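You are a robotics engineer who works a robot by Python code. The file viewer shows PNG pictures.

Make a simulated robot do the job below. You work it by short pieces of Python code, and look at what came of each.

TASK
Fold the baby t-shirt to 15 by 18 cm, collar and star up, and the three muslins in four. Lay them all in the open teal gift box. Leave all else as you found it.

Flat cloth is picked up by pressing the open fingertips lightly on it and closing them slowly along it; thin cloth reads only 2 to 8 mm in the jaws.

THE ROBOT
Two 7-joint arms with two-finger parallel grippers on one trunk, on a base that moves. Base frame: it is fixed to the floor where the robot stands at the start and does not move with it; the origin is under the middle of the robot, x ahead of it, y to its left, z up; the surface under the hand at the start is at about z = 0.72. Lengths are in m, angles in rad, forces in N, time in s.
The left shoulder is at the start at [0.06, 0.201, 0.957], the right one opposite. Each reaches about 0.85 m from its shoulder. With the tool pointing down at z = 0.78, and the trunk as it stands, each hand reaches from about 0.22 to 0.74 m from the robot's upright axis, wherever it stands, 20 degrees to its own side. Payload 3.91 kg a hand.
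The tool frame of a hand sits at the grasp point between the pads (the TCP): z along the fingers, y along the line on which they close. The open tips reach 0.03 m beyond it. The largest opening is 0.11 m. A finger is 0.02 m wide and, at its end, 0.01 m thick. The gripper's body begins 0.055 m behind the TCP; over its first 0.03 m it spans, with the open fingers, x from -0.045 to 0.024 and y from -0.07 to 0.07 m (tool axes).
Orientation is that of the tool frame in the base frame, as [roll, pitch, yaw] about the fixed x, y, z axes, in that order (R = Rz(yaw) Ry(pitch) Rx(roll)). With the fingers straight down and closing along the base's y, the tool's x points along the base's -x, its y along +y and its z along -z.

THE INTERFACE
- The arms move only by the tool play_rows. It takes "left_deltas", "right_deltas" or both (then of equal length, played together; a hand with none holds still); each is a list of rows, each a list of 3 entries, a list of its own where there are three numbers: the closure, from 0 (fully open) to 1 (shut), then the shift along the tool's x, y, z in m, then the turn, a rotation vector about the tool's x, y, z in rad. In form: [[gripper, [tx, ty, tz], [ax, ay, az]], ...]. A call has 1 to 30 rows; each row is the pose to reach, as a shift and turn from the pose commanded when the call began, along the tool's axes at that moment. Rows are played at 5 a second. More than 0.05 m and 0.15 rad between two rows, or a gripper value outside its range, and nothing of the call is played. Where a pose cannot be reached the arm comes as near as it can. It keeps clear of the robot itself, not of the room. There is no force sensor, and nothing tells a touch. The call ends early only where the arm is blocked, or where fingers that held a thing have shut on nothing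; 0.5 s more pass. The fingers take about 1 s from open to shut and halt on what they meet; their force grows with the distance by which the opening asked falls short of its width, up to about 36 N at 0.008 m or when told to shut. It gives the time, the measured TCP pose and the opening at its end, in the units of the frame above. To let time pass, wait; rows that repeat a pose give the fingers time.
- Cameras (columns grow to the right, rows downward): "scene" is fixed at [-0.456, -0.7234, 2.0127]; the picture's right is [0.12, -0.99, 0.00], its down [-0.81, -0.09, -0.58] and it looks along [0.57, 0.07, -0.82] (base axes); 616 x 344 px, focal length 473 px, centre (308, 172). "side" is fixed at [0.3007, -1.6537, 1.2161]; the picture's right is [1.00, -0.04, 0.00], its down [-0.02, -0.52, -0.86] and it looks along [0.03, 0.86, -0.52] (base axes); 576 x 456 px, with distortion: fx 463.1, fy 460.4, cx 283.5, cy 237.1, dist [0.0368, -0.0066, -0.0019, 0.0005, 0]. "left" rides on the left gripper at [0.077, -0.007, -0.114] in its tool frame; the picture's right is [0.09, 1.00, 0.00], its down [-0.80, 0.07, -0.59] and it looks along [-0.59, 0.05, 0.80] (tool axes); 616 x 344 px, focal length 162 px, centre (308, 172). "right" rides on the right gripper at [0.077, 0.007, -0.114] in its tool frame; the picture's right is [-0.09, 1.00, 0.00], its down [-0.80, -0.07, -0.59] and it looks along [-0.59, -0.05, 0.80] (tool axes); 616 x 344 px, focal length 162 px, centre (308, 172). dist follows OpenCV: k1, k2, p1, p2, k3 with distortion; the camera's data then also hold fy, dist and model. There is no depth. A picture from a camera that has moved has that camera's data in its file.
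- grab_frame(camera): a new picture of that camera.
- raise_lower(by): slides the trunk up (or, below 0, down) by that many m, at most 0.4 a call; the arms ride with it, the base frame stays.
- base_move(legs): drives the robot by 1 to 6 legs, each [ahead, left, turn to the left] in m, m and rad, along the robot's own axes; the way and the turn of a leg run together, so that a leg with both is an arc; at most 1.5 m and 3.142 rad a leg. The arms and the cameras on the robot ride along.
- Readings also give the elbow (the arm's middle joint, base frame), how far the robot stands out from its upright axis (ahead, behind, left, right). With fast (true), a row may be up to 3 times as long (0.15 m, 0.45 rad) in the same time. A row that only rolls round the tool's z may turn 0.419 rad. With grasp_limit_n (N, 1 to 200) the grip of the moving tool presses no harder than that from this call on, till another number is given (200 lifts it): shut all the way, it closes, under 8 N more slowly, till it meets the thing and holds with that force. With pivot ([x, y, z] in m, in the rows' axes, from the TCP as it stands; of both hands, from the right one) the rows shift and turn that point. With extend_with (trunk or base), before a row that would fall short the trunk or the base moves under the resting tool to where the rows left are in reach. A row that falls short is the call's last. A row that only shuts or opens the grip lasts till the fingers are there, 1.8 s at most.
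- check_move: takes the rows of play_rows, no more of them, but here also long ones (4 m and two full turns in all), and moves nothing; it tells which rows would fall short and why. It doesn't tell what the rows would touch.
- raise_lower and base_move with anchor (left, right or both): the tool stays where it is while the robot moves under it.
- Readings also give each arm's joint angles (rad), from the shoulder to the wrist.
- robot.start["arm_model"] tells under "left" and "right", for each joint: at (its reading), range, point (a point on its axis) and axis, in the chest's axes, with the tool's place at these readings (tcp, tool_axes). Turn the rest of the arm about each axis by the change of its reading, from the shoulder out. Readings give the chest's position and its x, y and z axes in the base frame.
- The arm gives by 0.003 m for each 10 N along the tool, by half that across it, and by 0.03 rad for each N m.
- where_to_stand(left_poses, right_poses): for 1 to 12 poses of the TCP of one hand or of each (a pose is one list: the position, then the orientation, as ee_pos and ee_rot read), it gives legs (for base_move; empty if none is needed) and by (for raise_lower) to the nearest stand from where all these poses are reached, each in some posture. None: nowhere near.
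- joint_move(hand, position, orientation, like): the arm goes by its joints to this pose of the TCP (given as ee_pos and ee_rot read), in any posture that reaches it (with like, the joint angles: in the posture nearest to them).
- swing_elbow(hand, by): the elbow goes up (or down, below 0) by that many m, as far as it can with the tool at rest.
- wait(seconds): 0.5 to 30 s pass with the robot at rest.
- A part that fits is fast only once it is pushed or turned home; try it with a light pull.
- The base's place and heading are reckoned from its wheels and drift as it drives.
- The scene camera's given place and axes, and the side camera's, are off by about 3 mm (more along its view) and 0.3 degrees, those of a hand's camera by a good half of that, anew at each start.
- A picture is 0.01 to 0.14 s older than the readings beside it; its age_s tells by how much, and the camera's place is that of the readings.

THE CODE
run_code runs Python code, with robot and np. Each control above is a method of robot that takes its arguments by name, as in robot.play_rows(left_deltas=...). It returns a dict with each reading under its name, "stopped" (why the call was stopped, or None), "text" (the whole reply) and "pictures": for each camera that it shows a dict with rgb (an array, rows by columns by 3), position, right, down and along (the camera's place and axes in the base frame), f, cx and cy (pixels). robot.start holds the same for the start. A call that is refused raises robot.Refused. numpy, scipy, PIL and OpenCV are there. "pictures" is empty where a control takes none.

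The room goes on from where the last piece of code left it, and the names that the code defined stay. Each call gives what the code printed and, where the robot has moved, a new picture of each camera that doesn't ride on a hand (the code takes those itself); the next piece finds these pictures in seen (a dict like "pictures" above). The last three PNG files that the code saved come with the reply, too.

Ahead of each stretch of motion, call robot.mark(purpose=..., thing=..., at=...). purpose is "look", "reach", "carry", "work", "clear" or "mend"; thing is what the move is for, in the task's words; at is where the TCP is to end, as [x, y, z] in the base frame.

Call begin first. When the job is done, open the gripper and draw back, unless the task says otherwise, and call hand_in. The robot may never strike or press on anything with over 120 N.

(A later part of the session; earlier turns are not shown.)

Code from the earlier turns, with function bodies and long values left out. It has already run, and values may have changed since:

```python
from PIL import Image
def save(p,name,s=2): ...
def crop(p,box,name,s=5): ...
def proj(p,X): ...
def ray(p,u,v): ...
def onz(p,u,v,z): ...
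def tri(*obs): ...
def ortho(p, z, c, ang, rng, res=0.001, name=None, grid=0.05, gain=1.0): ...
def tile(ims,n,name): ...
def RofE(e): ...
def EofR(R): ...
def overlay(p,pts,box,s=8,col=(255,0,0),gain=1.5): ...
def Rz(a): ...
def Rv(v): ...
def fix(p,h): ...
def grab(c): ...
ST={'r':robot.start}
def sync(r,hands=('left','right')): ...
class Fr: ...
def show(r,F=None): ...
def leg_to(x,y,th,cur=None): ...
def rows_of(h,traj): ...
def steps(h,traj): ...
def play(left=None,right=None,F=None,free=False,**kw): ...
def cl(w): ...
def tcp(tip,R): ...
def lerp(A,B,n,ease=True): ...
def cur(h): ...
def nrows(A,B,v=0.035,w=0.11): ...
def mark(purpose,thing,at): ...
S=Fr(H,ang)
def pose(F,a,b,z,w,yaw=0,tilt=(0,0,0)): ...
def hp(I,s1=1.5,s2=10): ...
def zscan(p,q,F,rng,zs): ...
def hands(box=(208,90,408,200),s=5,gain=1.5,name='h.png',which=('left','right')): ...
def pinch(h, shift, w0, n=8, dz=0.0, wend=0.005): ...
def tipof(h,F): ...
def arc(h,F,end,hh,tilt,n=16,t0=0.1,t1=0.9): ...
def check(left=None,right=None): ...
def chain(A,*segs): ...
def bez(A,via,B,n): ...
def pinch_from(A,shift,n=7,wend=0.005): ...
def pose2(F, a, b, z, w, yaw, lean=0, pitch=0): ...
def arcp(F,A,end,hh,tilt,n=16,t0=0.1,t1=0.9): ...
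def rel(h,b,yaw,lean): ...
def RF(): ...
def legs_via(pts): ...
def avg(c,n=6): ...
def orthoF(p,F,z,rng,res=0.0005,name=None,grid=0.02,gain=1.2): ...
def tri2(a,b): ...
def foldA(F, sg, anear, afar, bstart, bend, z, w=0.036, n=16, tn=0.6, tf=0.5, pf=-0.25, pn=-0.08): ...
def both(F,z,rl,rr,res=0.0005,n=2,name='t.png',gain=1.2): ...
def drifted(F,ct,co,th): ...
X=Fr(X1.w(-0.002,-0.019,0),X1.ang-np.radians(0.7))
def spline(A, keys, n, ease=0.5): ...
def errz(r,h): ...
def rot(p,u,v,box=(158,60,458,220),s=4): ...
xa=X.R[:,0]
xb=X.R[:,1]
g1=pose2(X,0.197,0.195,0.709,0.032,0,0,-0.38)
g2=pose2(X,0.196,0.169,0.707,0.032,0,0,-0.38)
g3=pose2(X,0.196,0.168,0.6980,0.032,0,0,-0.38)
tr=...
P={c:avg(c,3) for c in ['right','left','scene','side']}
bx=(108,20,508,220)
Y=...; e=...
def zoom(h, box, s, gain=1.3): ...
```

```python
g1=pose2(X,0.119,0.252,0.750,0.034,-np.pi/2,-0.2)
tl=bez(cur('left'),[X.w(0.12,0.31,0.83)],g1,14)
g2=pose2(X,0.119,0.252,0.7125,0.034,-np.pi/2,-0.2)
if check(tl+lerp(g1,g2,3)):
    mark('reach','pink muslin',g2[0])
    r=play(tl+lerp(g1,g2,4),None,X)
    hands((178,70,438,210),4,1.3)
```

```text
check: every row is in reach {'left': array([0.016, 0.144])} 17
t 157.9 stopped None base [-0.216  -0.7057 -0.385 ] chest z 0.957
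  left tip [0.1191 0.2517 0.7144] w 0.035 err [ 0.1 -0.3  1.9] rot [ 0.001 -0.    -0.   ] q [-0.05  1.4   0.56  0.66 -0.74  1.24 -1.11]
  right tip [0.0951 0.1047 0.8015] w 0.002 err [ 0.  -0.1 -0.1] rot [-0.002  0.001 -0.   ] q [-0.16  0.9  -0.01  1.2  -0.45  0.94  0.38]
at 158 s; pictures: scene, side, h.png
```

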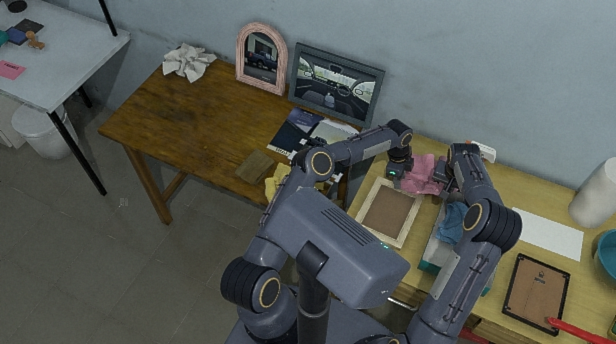

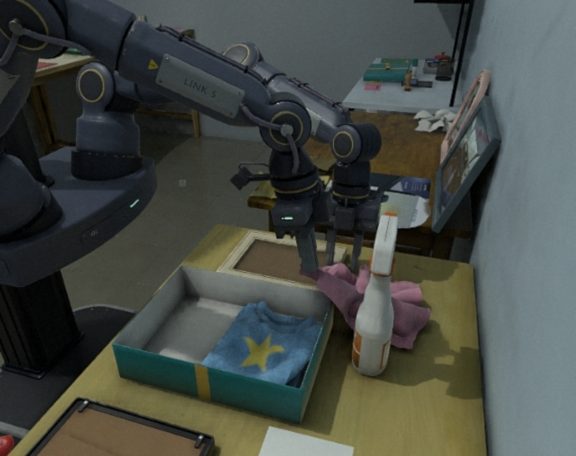

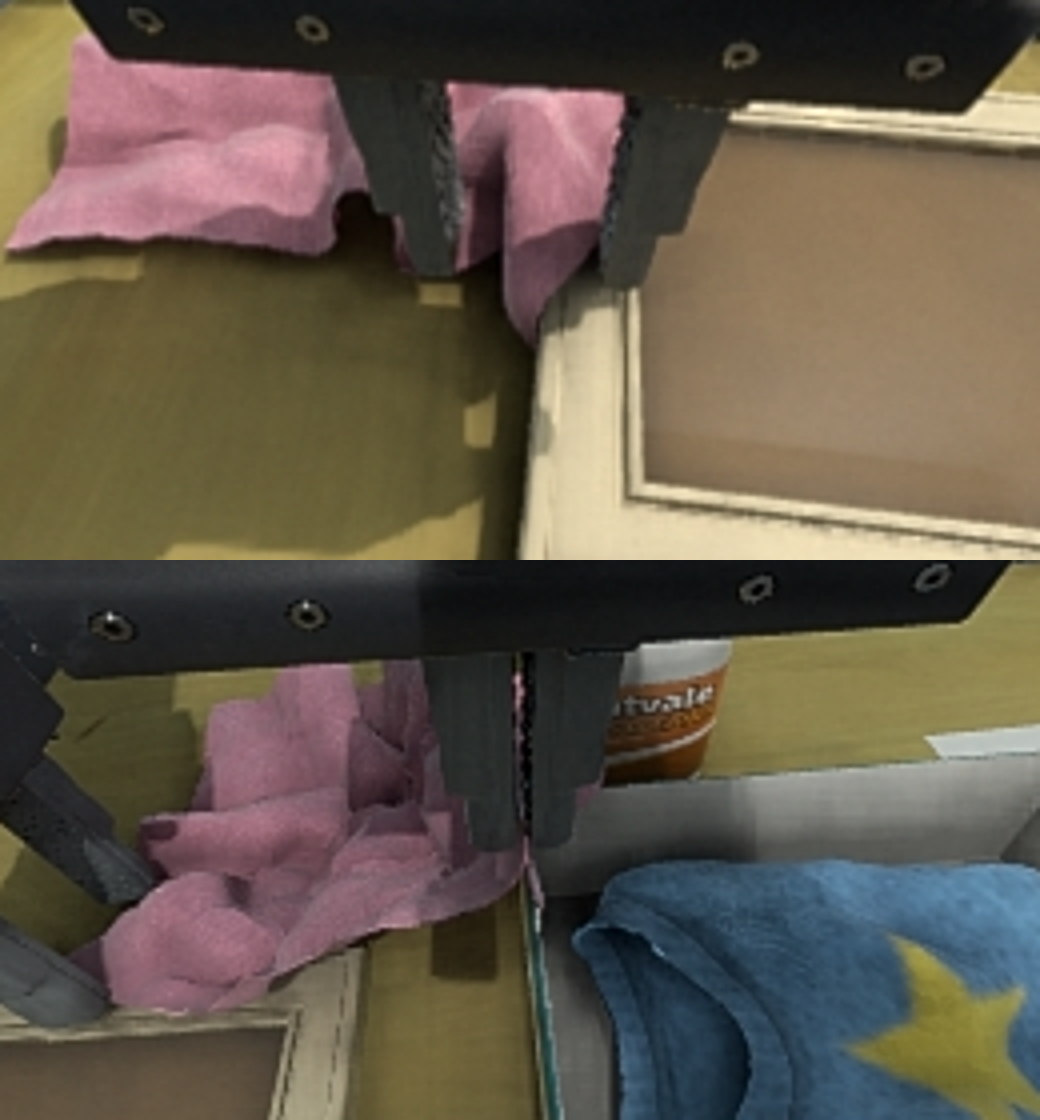

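```python
g3=pose2(X,0.119,0.250,0.7152,0.035,-np.pi/2,-0.2)
r=play([g3]+pinch_from(g3,-xa*0.3,6),None,X)
hands((178,70,438,210),4,1.3)
```

```text
t 162.0 stopped None base [-0.216  -0.7057 -0.385 ] chest z 0.957
  left tip [0.1149 0.2508 0.715 ] w 0.002 err [ 0.3  0.8 -0.2] rot [-0.    -0.004  0.   ] q [-0.04  1.39  0.6   0.7  -0.79  1.24 -1.08]
  right tip [0.0953 0.1047 0.8013] w 0.002 err [ 0.2 -0.  -0.3] rot [-0.002  0.001 -0.   ] q [-0.16  0.9  -0.01  1.2  -0.45  0.94  0.38]
at 162 s; pictures: scene, side, h.png
```

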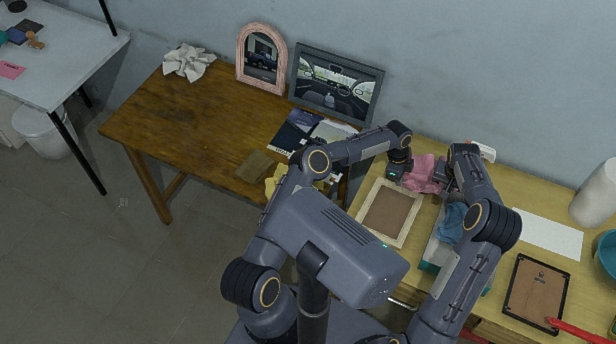

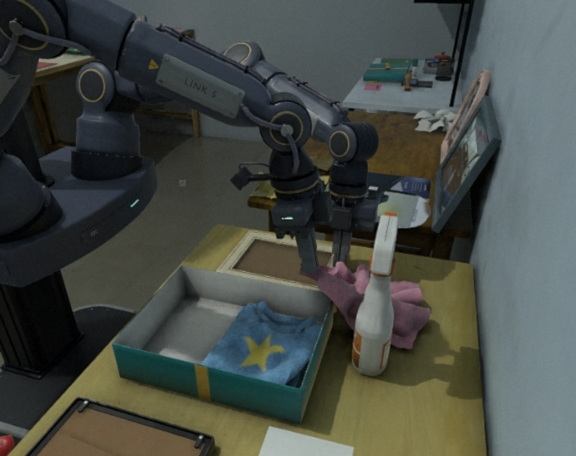

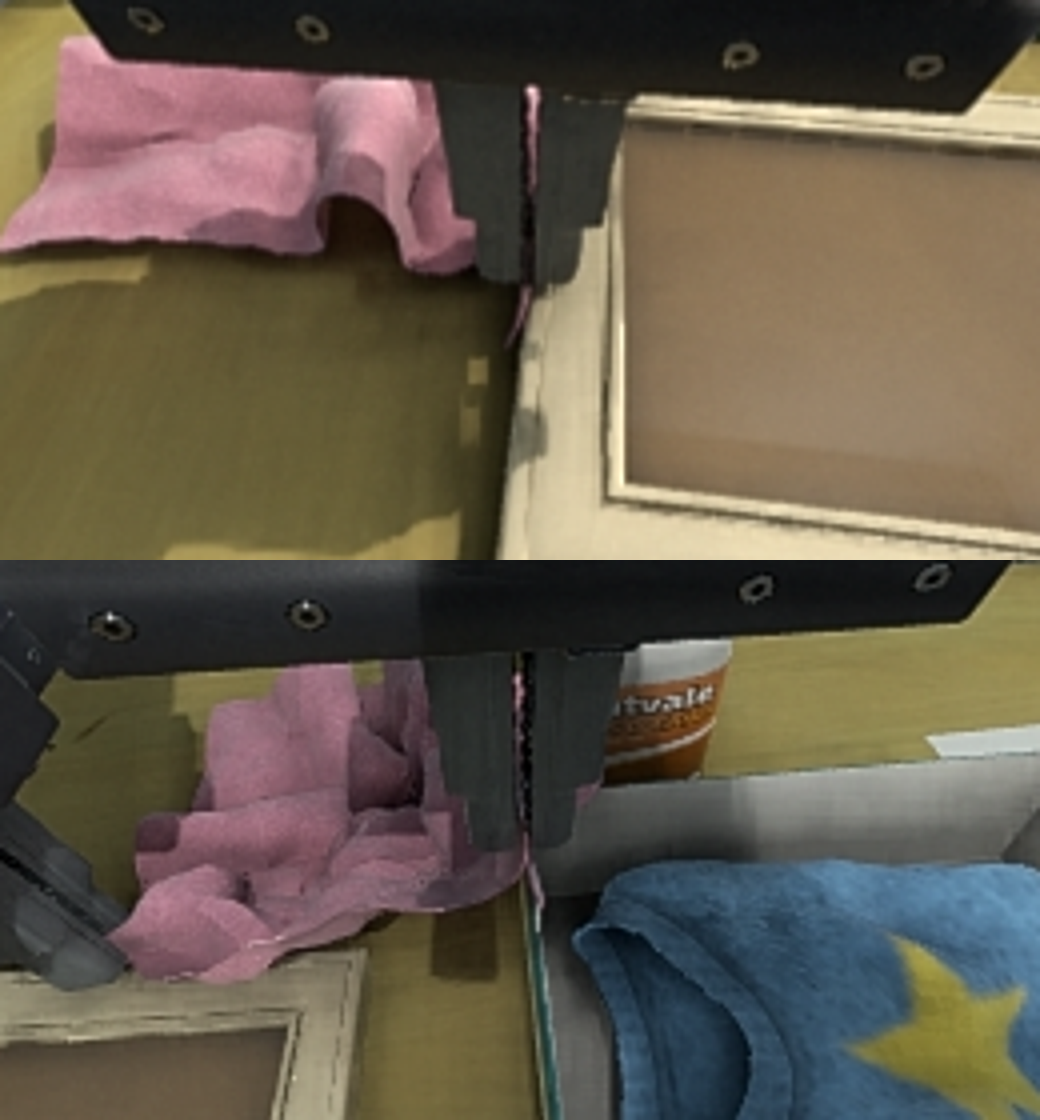

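```python
sync(ST['r'])
tl=spline(cur('left'),[pose2(X,0.112,0.285,0.78,0,-np.pi/2,-0.18),pose2(X,0.09,0.335,0.90,0,-np.pi/2,-0.1),pose2(X,-0.04,0.36,1.04,0,-np.pi/2,0)],16)
tr=[]
r0=cur('right'); l0=cur('left'); d0=X.l(r0[0]+0.03*r0[1][:,2])-X.l(l0[0]+0.03*l0[1][:,2]); d1=np.array([0,-0.178,0])
for i,(p_,R_,g_) in enumerate(tl):
    k=min(1,(i+1)/9); d=d0*(1-k)+d1*k; d*= (np.linalg.norm(d0)*(1-k)+0.178*k)/np.linalg.norm(d)
    t=X.l(p_+0.03*R_[:,2])+d
    tr.append(pose2(X,*t,0,0,0,-0.2*(1-(i+1)/16)))
if check(tl,tr):
    mark('carry','pink muslin',S.w(0.1,0,0.9))
    r=play(tl,tr,X,free=True)
    hands((58,20,558,300),2,1.3)
    P['side']=grab('side'); crop(P['side'],(160,20,420,300),'c1.png',4)
```

```text
check: every row is in reach {'left': array([0.031, 0.022]), 'right': array([0.029, 0.013])} 16
t 165.6 stopped None base [-0.216  -0.7057 -0.385 ] chest z 0.957
  left tip [-0.0396  0.3603  1.0403] w 0.002 err [0.5 0.3 0.3] rot [-0.     0.004 -0.   ] q [-0.03  0.59  0.67  1.13 -0.64  1.74 -0.96]
  right tip [-0.041   0.1832  1.0395] w 0.002 err [-1.   1.2 -0.5] rot [-0.     0.     0.002] q [-0.48  0.59  0.05  1.08 -0.33  1.65  0.52]
at 168 s; pictures: scene, side, h.png, c1.png
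```

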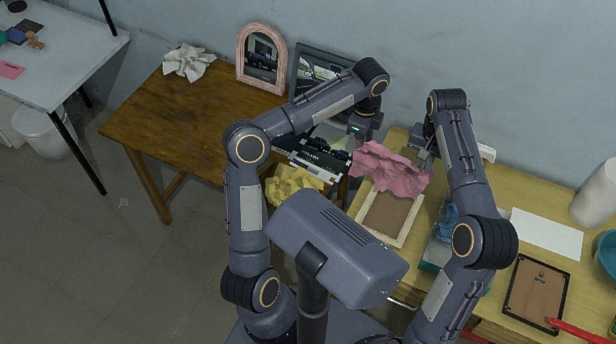

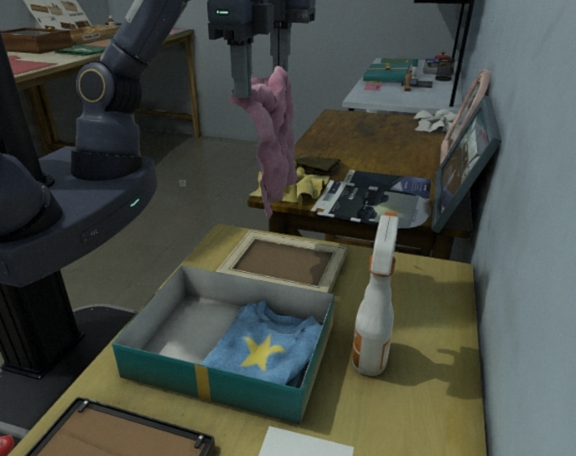

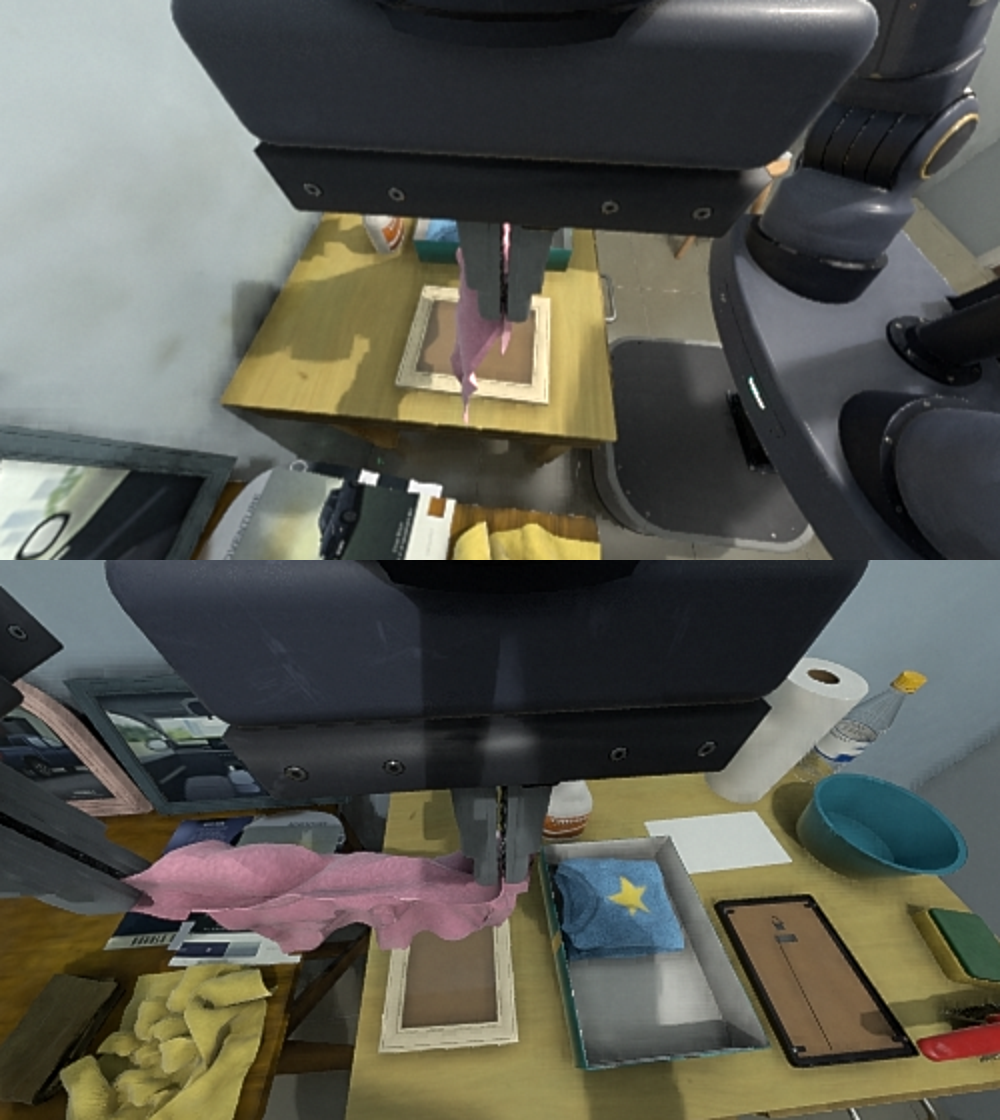

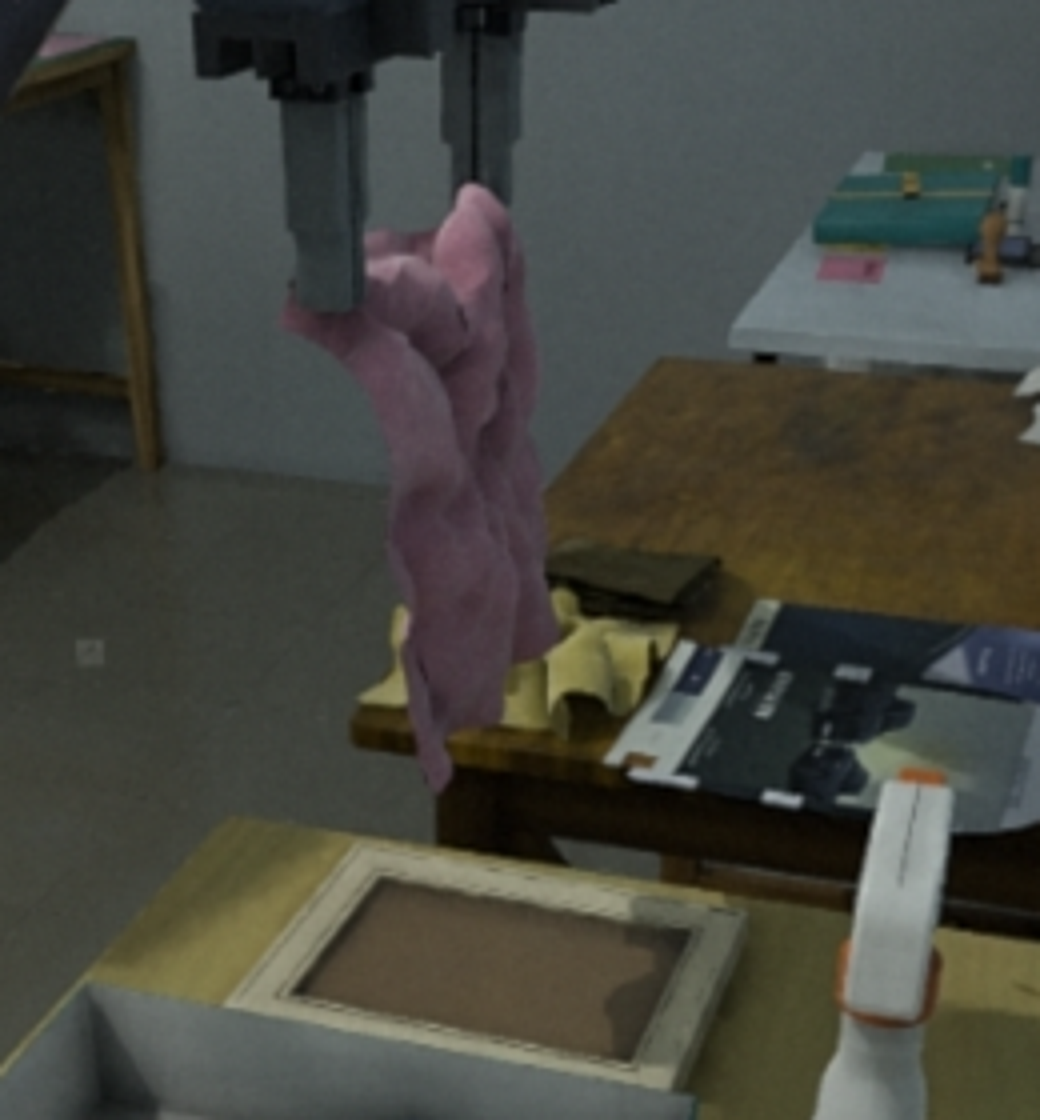

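```python
L=legs_via([(S.w(-0.385,-0.04,0),S.ang)]); print(np.round(L,3))
r=robot.base_move(legs=L); sync(r); show(r,S)
P={c:avg(c,3) for c in ['left','right','side','scene']}
tile([orthoF(P[c],S,0.7195,(-0.12,0.45,-0.45,0.35),0.001,None,0.05,1.4) for c in('left','right')],2,'t.png')
crop(P['side'],(290,0,450,170),'c1.png',6)
```

```text
[[0.057 0.731 0.005]]
t 172.7 stopped None base [ 0.1115 -0.0563 -0.385 ] chest z 0.957
  left tip [0.1199 0.0706 1.0405] w 0.002 err [0. 0. 0.] rot [0. 0. 0.] q [-0.03  0.59  0.67  1.13 -0.64  1.74 -0.96]
  right tip [ 0.1178 -0.1071  1.0388] w 0.002 err [0. 0. 0.] rot [0. 0. 0.] q [-0.48  0.59  0.05  1.08 -0.33  1.65  0.52]
at 173 s; pictures: scene, side, t.png, c1.png
```

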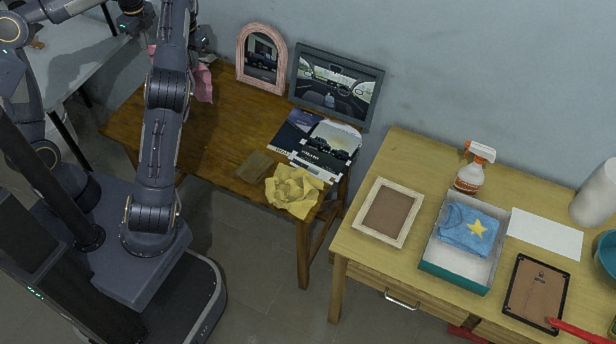

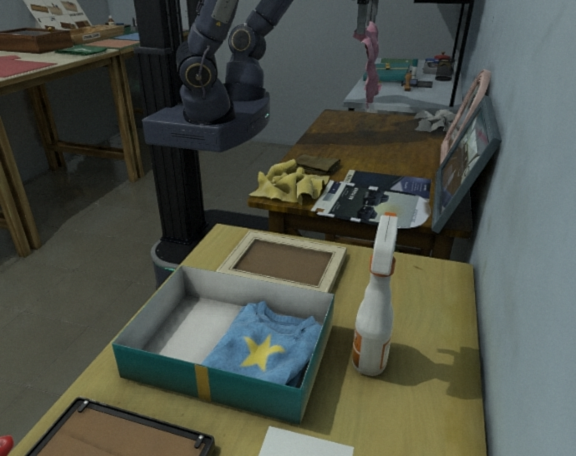

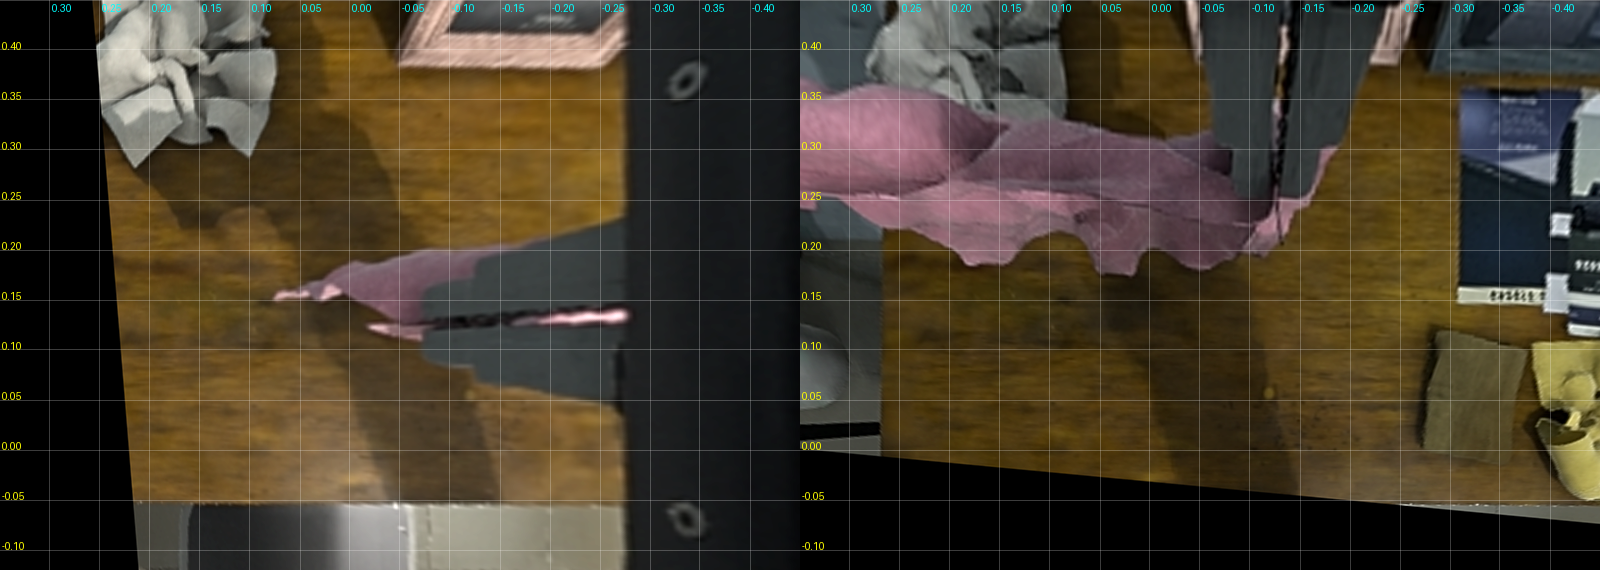

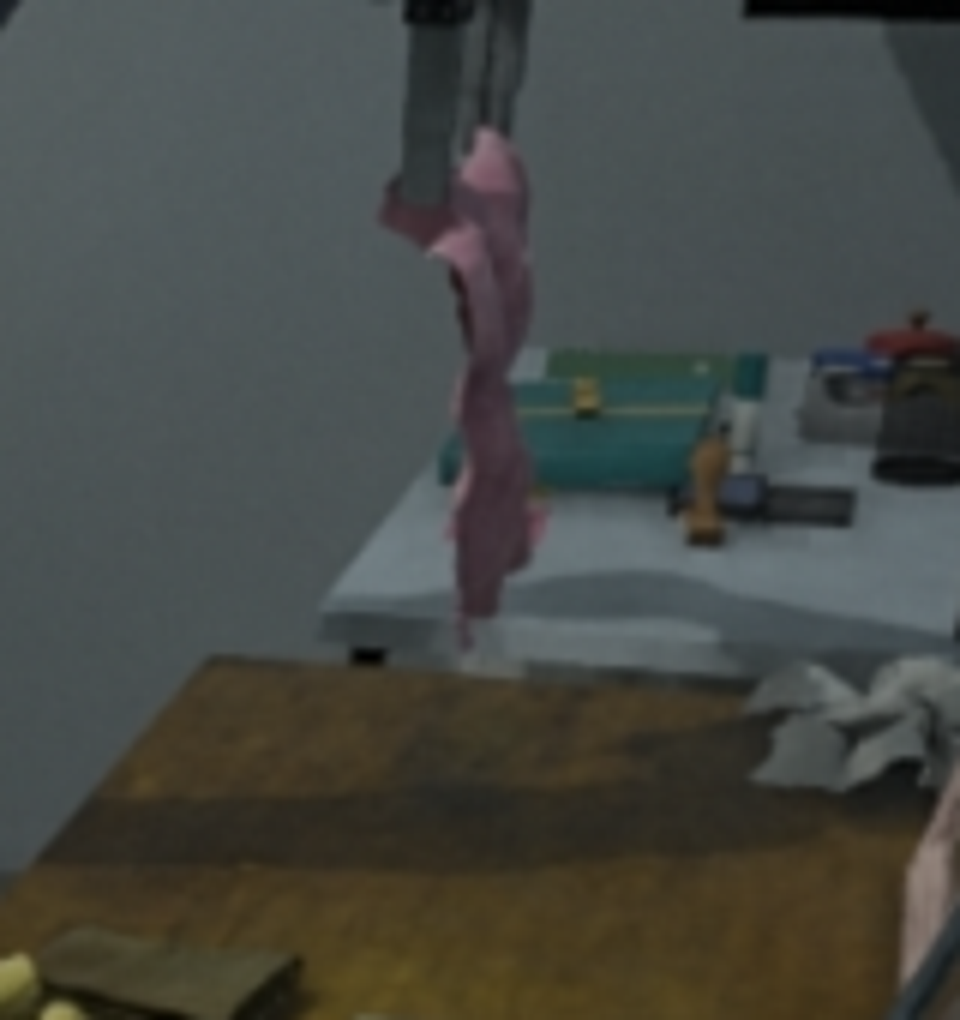

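```python
def pair(F,a,bc,z,sep,yl=-np.pi/2,yr=0,w=0): return pose2(F,a,bc+sep/2,z,w,yl),pose2(F,a,bc-sep/2,z,w,yr)
K=[pair(S,0.22,-0.04,1.01,0.18),pair(S,0.25,-0.05,0.955,0.184),pair(S,0.17,-0.05,0.872,0.186),pair(S,0.07,-0.05,0.772,0.186),pair(S,0.022,-0.05,0.734,0.186),pair(S,-0.005,-0.05,0.7245,0.186)]
tl=spline(cur('left'),[k[0] for k in K],26); tr=spline(cur('right'),[k[1] for k in K],26)
if check(tl,tr):
    mark('work','pink muslin',tr[-1][0])
    r=play(tl,tr,S,free=True)
    P={c:grab(c) for c in ['left','right','side','scene']}
    tile([orthoF(P[c],S,0.723,(-0.07,0.29,-0.22,0.14),0.0006,None,0.02,1.4) for c in('left','right','scene')],3,'t.png')
    crop(P['side'],(295,90,455,180),'c1.png',8)
```

```text
check: every row is in reach {'left': array([0.029, 0.001]), 'right': array([0.029, 0.001])} 26
t 178.8 stopped None base [ 0.1115 -0.0562 -0.385 ] chest z 0.957
  left tip [-0.0042  0.042   0.7249] w 0.002 err [ 0.7 -0.9  0.4] rot [-0.005  0.     0.004] q [ 0.04  0.77  0.46  2.06 -1.02  0.78 -0.36]
  right tip [-0.0043 -0.1418  0.7257] w 0.0022 err [0.6 1.1 1.2] rot [ 0.001 -0.006 -0.005] q [-0.42  0.7  -0.13  2.08 -0.5   0.52  0.77]
at 179 s; pictures: scene, side, t.png, c1.png
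```

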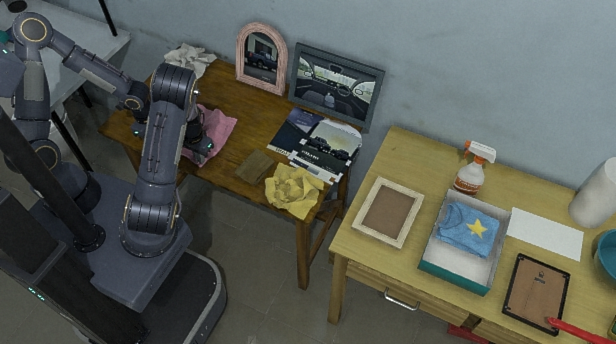

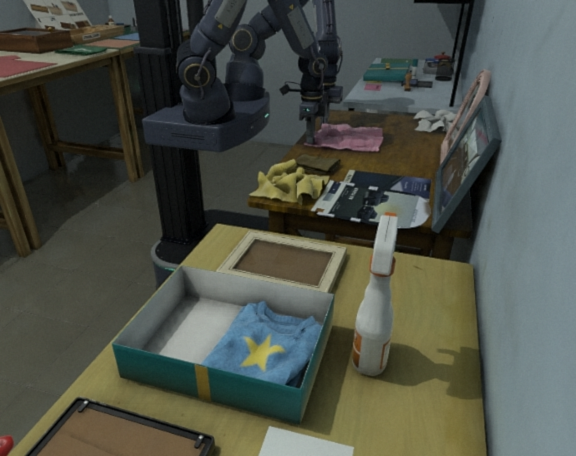

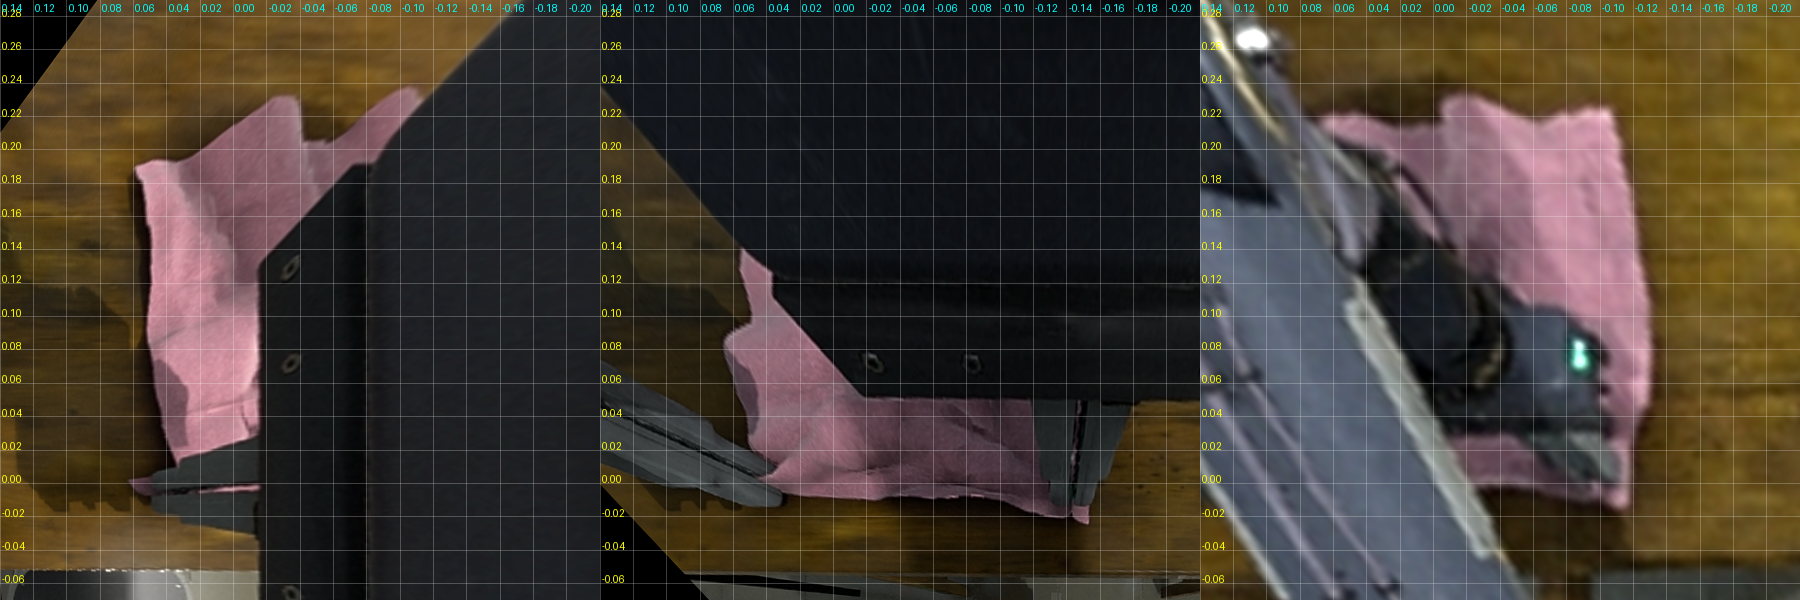

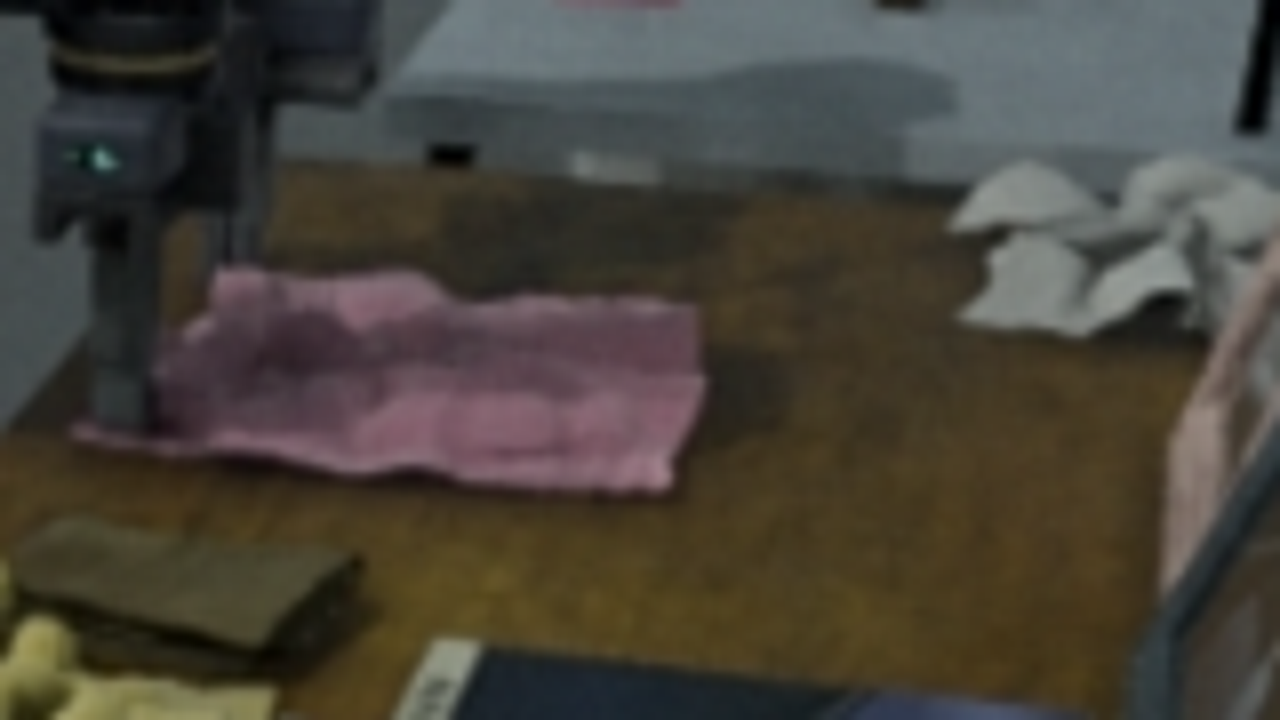

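```python
tr=chain(cur('right'),(pose2(S,-0.004,-0.142,0.7195,0,0),2),(pose2(S,-0.004,-0.157,0.7195,0.032,0),5,False),(pose2(S,-0.004,-0.157,0.745,0.034,0),2))
tl=chain(cur('left'),(pose2(S,-0.004,0.042,0.7235,0,-np.pi/2),2),(pose2(S,-0.004,0.042,0.7235,0.0,-np.pi/2),3,False),(pose2(S,-0.004,0.042,0.7235,0.03,-np.pi/2),2,False),(pose2(S,-0.004,0.044,0.75,0.034,-np.pi/2),2))
tr+=bez(tr[-1],[S.w(0.0,-0.17,0.86)],pose2(S,0.10,-0.19,0.86,0.034,0),13)
tl+=bez(tl[-1],[S.w(0.0,0.09,0.86)],pose2(S,0.10,0.11,0.86,0.034,0),14)
if check(tl,tr):
    mark('clear','pink muslin',tr[-1][0])
    r=play(tl,tr,S,free=True)
    P={c:avg(c,2) for c in ['left','right','side','scene']}
    tile([orthoF(P[c],S,0.723,(-0.07,0.29,-0.22,0.14),0.0006,None,0.02,1.3) for c in('left','right','scene')],3,'t.png')
    crop(P['side'],(295,90,455,180),'c1.png',8)
```

```text
check: every row is in reach {'left': array([0.015, 0.143]), 'right': array([0.016, 0.004])} 23
t 183.8 stopped None base [ 0.1115 -0.0562 -0.385 ] chest z 0.957
  left tip [0.0992 0.1103 0.8601] w 0.035 err [-0.7  0.3  0.1] rot [ 0.003  0.003 -0.003] q [ 0.    0.55  0.3   1.64 -0.55  1.14  0.54]
  right tip [ 0.1002 -0.1901  0.8583] w 0.0343 err [ 0.3  0.1 -1.7] rot [-0.004  0.007  0.002] q [-0.26  0.55 -0.03  1.63 -0.38  1.08  0.43]
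at 184 s; pictures: scene, side, t.png, c1.png
```

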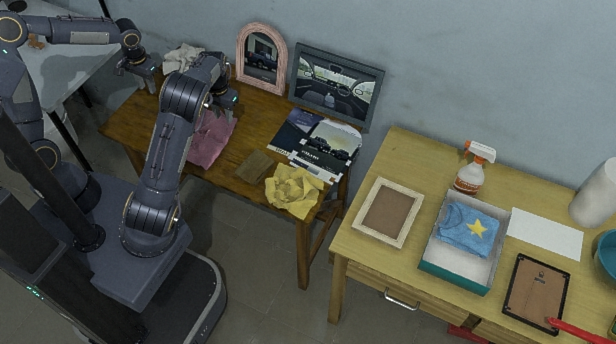

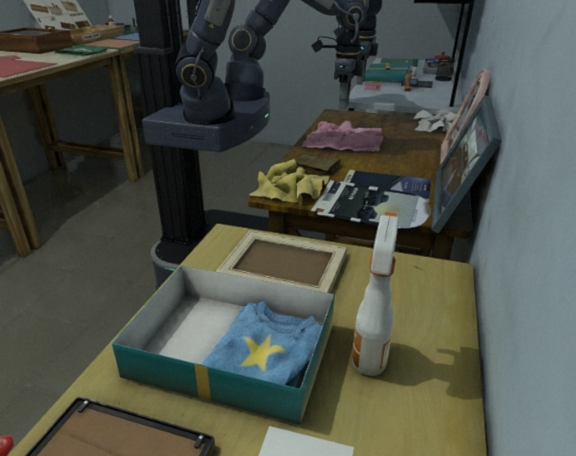

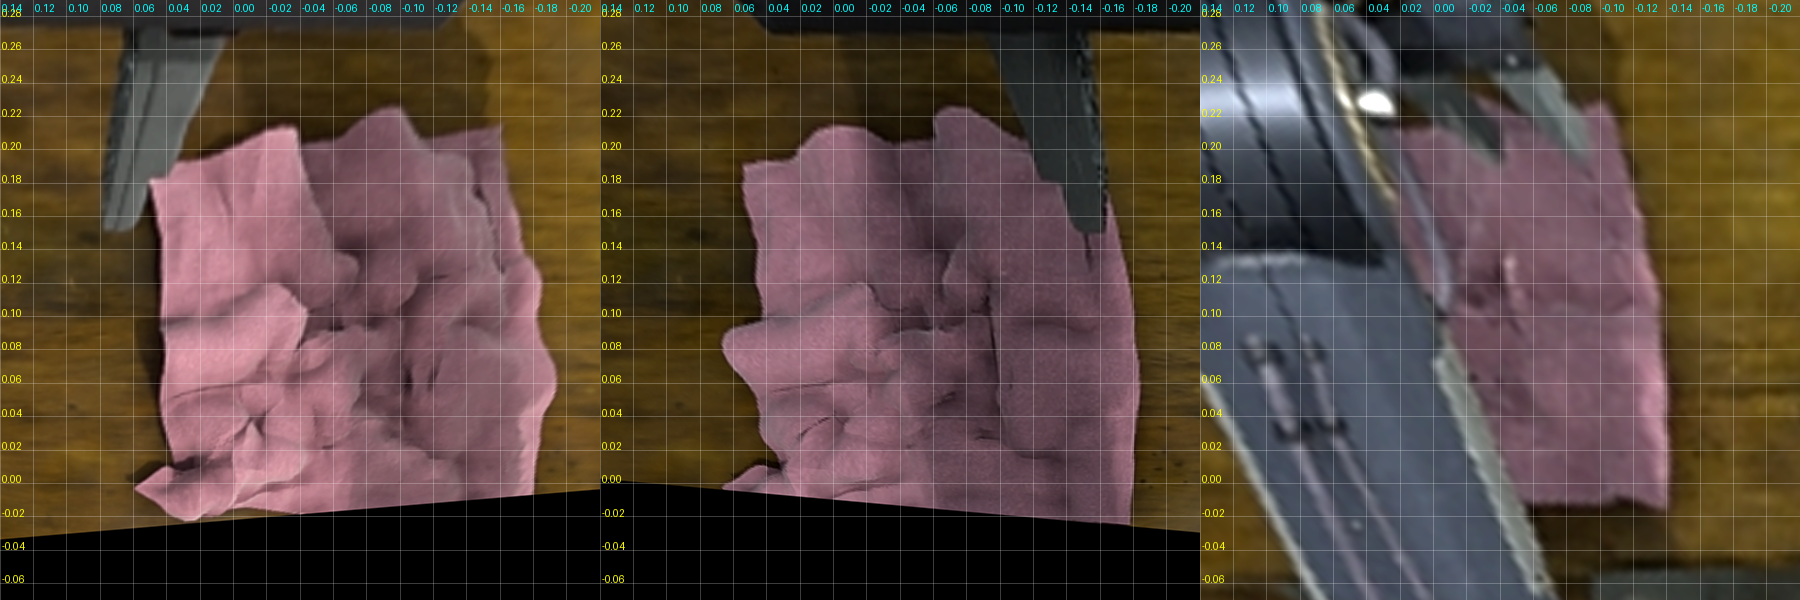

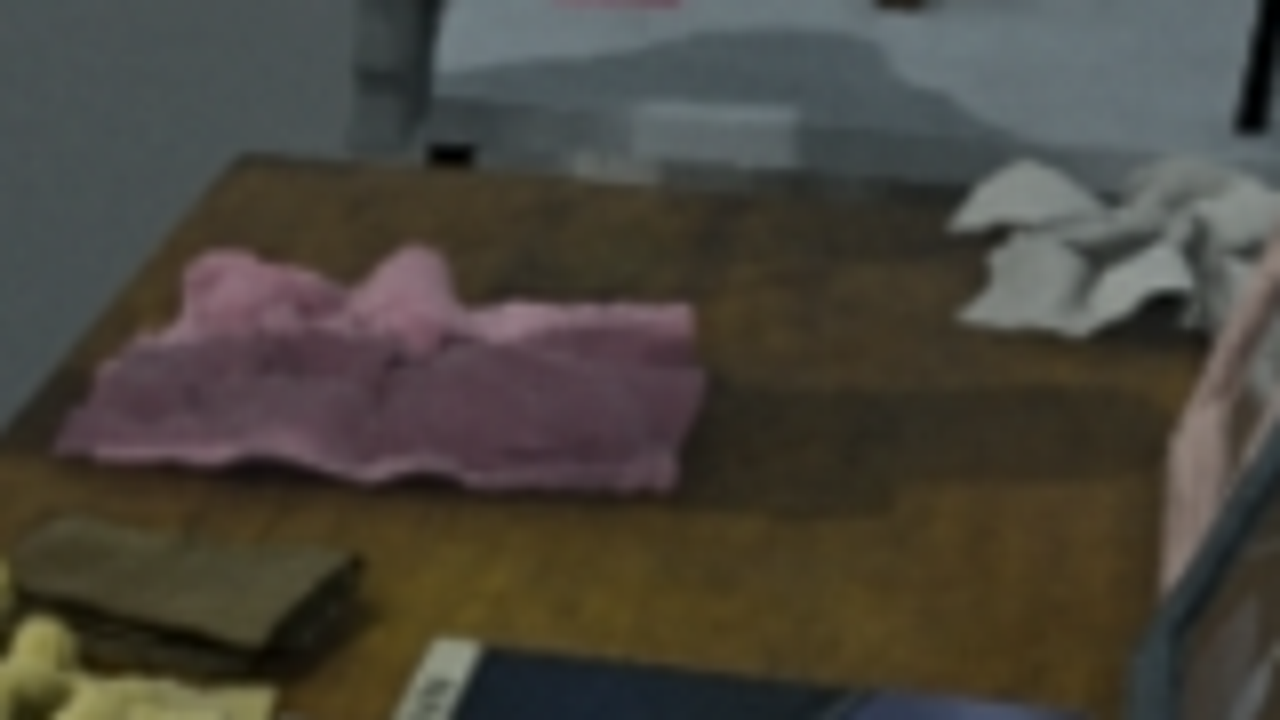

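```python
ZB=0.7215
def pressat(h,a,b,w=0.0,n=7,yaw=0,F=None,z=None):
    F=F or S; z=z or ZB
    g=pose2(F,a,b,z+0.02,w,yaw); return bez(cur(h),[g[0]+[0,0,0.04]],g,n)+lerp(g,pose2(F,a,b,z-0.0022,w,yaw),3)
tl=pressat('left',0.169,0.036); tr=pressat('right',0.196,-0.135)
if check(tl,tr):
    mark('work','pink muslin',S.w(0.19,0.07,0.75))
    r=play(tl,tr,S)
    both(S,0.722,(0.1,0.26,-0.1,0.12),(0.1,0.26,-0.21,0.01),0.0004,2,'c1.png',1.3)
    tl=lerp(cur('left'),pose2(S,0.186,0.066,ZB-0.0022,0,0),6); tr=lerp(cur('right'),pose2(S,0.20,-0.157,ZB-0.0022,0,0),6)
    r=play(tl,tr,S)
    both(S,0.722,(0.1,0.26,-0.1,0.12),(0.1,0.26,-0.21,0.01),0.0004,2,'t.png',1.3)
    P['side']=grab('side');crop(P['side'],(295,90,455,180),'c2.png',8)
```

```text
check: every row is in reach {'left': array([0.033, 0.001]), 'right': array([0.034, 0.002])} 10
t 186.1 stopped None base [ 0.1115 -0.0562 -0.385 ] chest z 0.957
  left tip [0.17   0.0365 0.7213] w 0.0 err [0.9 0.3 2. ] rot [ 0.005 -0.006 -0.002] q [-0.09  1.01  0.23  1.37 -0.68  0.97  0.67]
  right tip [ 0.1962 -0.1342  0.7216] w 0.0 err [0.1 0.7 2.3] rot [-0.    -0.005  0.002] q [-0.23  1.04 -0.04  1.25 -0.38  0.95  0.44]
t 187.6 stopped None base [ 0.1115 -0.0562 -0.385 ] chest z 0.956
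  left tip [0.1867 0.0632 0.7213] w 0.0 err [ 0.6 -2.8  2. ] rot [-0.001 -0.003 -0.005] q [-0.04  1.01  0.23  1.32 -0.66  0.99  0.58]
  right tip [ 0.2002 -0.1538  0.7215] w 0.0 err [0.1 3.  2.2] rot [ 0.004 -0.006  0.004] q [-0.19  1.03 -0.04  1.25 -0.38  0.95  0.4 ]
at 188 s; pictures: scene, side, c1.png, t.png, c2.png
```

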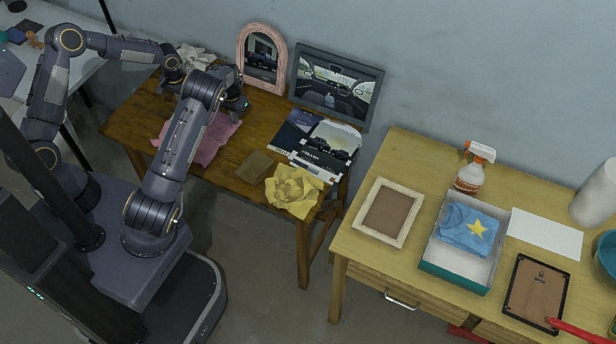

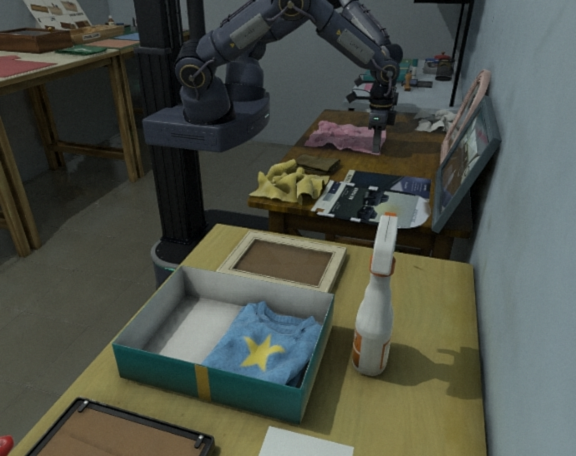

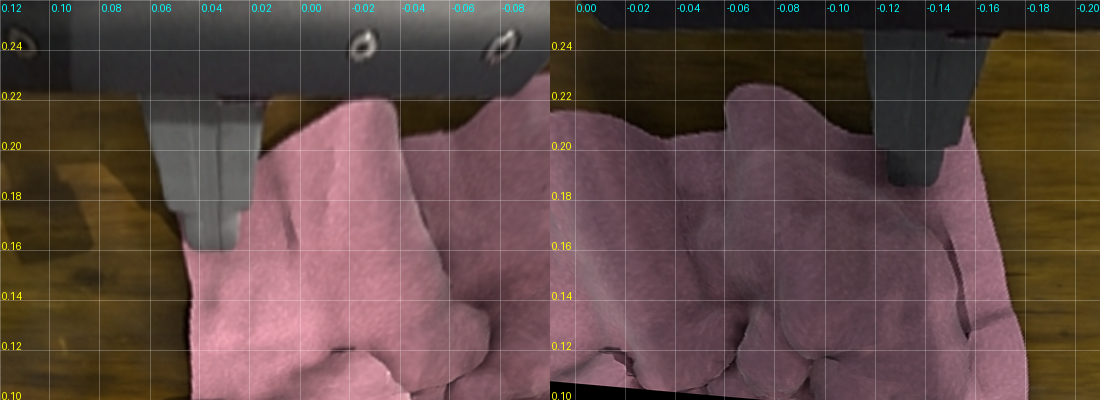

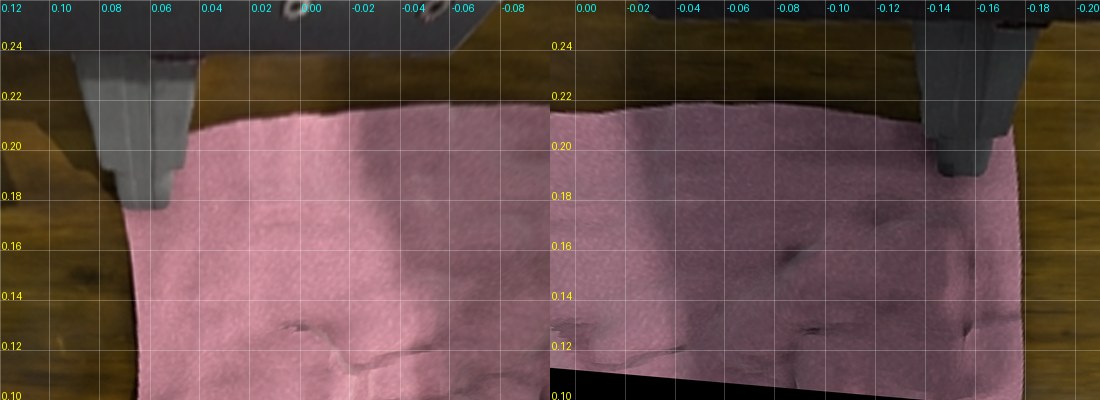

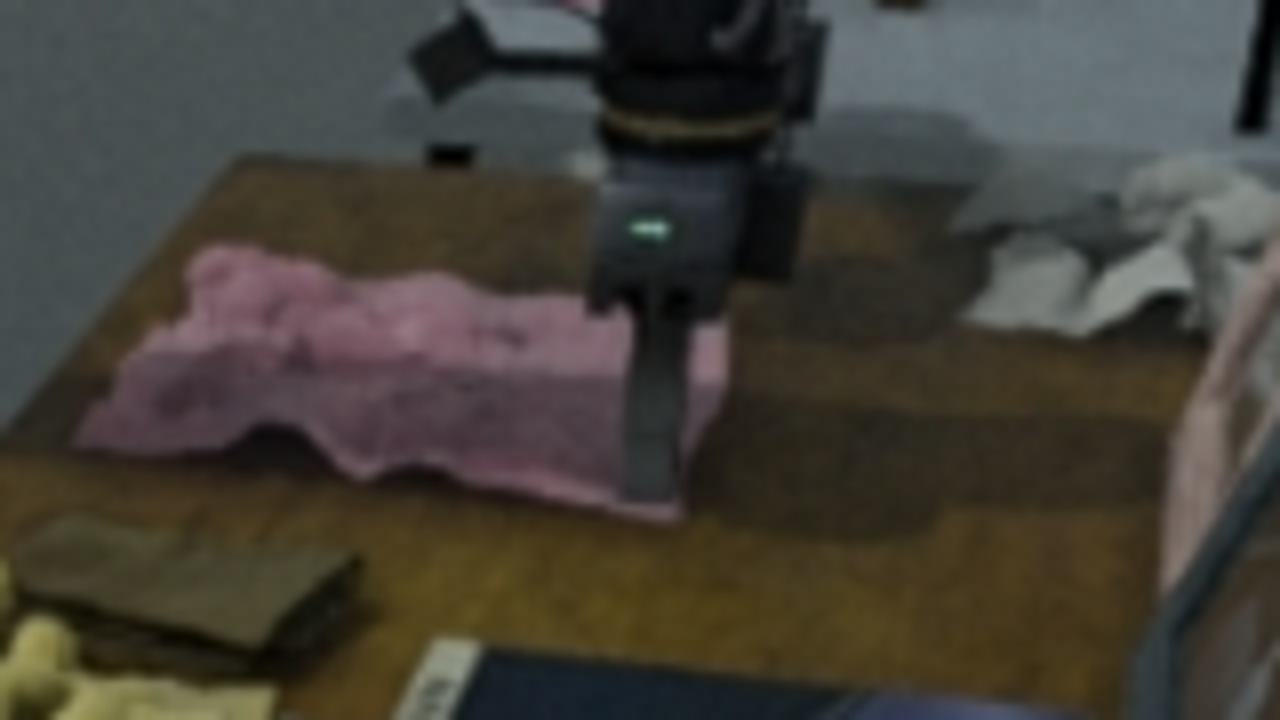

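```python
tl=chain(cur('left'),(pose2(S,0.186,0.064,0.74,0,0),2),(pose2(S,0.19,0.052,0.76,0.034,0),4))
tr=chain(cur('right'),(pose2(S,0.20,-0.155,0.74,0,0),2)); tr+=bez(tr[-1],[S.w(0.1,-0.15,0.85),S.w(0.0,-0.05,0.85)],pose2(S,0.0,0.035,0.775,0.034,0),12)
if check(tl,tr):
    mark('reach','pink muslin',S.w(0.0,0.035,0.75))
    r=play(tl,tr,S,free=True)
    both(S,0.722,(0.07,0.26,-0.21,0.12),(-0.06,0.13,-0.21,0.12),0.0003,1,'t.png',1.3)
    hands((208,90,408,200),4,1.3,which=('right',))
    P['side']=grab('side');crop(P['side'],(295,90,455,180),'c2.png',8)
```

```text
check: every row is in reach {'left': array([0.01, 0.  ]), 'right': array([0.034, 0.   ])} 14
t 191.0 stopped None base [ 0.1115 -0.0562 -0.385 ] chest z 0.957
  left tip [0.1908 0.0523 0.7596] w 0.034 err [ 0.9  0.1 -0.4] rot [ 0.006 -0.    -0.002] q [-0.08  0.98  0.25  1.28 -0.63  1.09  0.58]
  right tip [-0.0012  0.0357  0.7752] w 0.0343 err [-1.2  0.6  0.2] rot [ 0.003 -0.001 -0.002] q [-0.72  0.87  0.01  1.71 -0.36  0.83  1.01]
at 191 s; pictures: scene, side, t.png, h.png, c2.png
```

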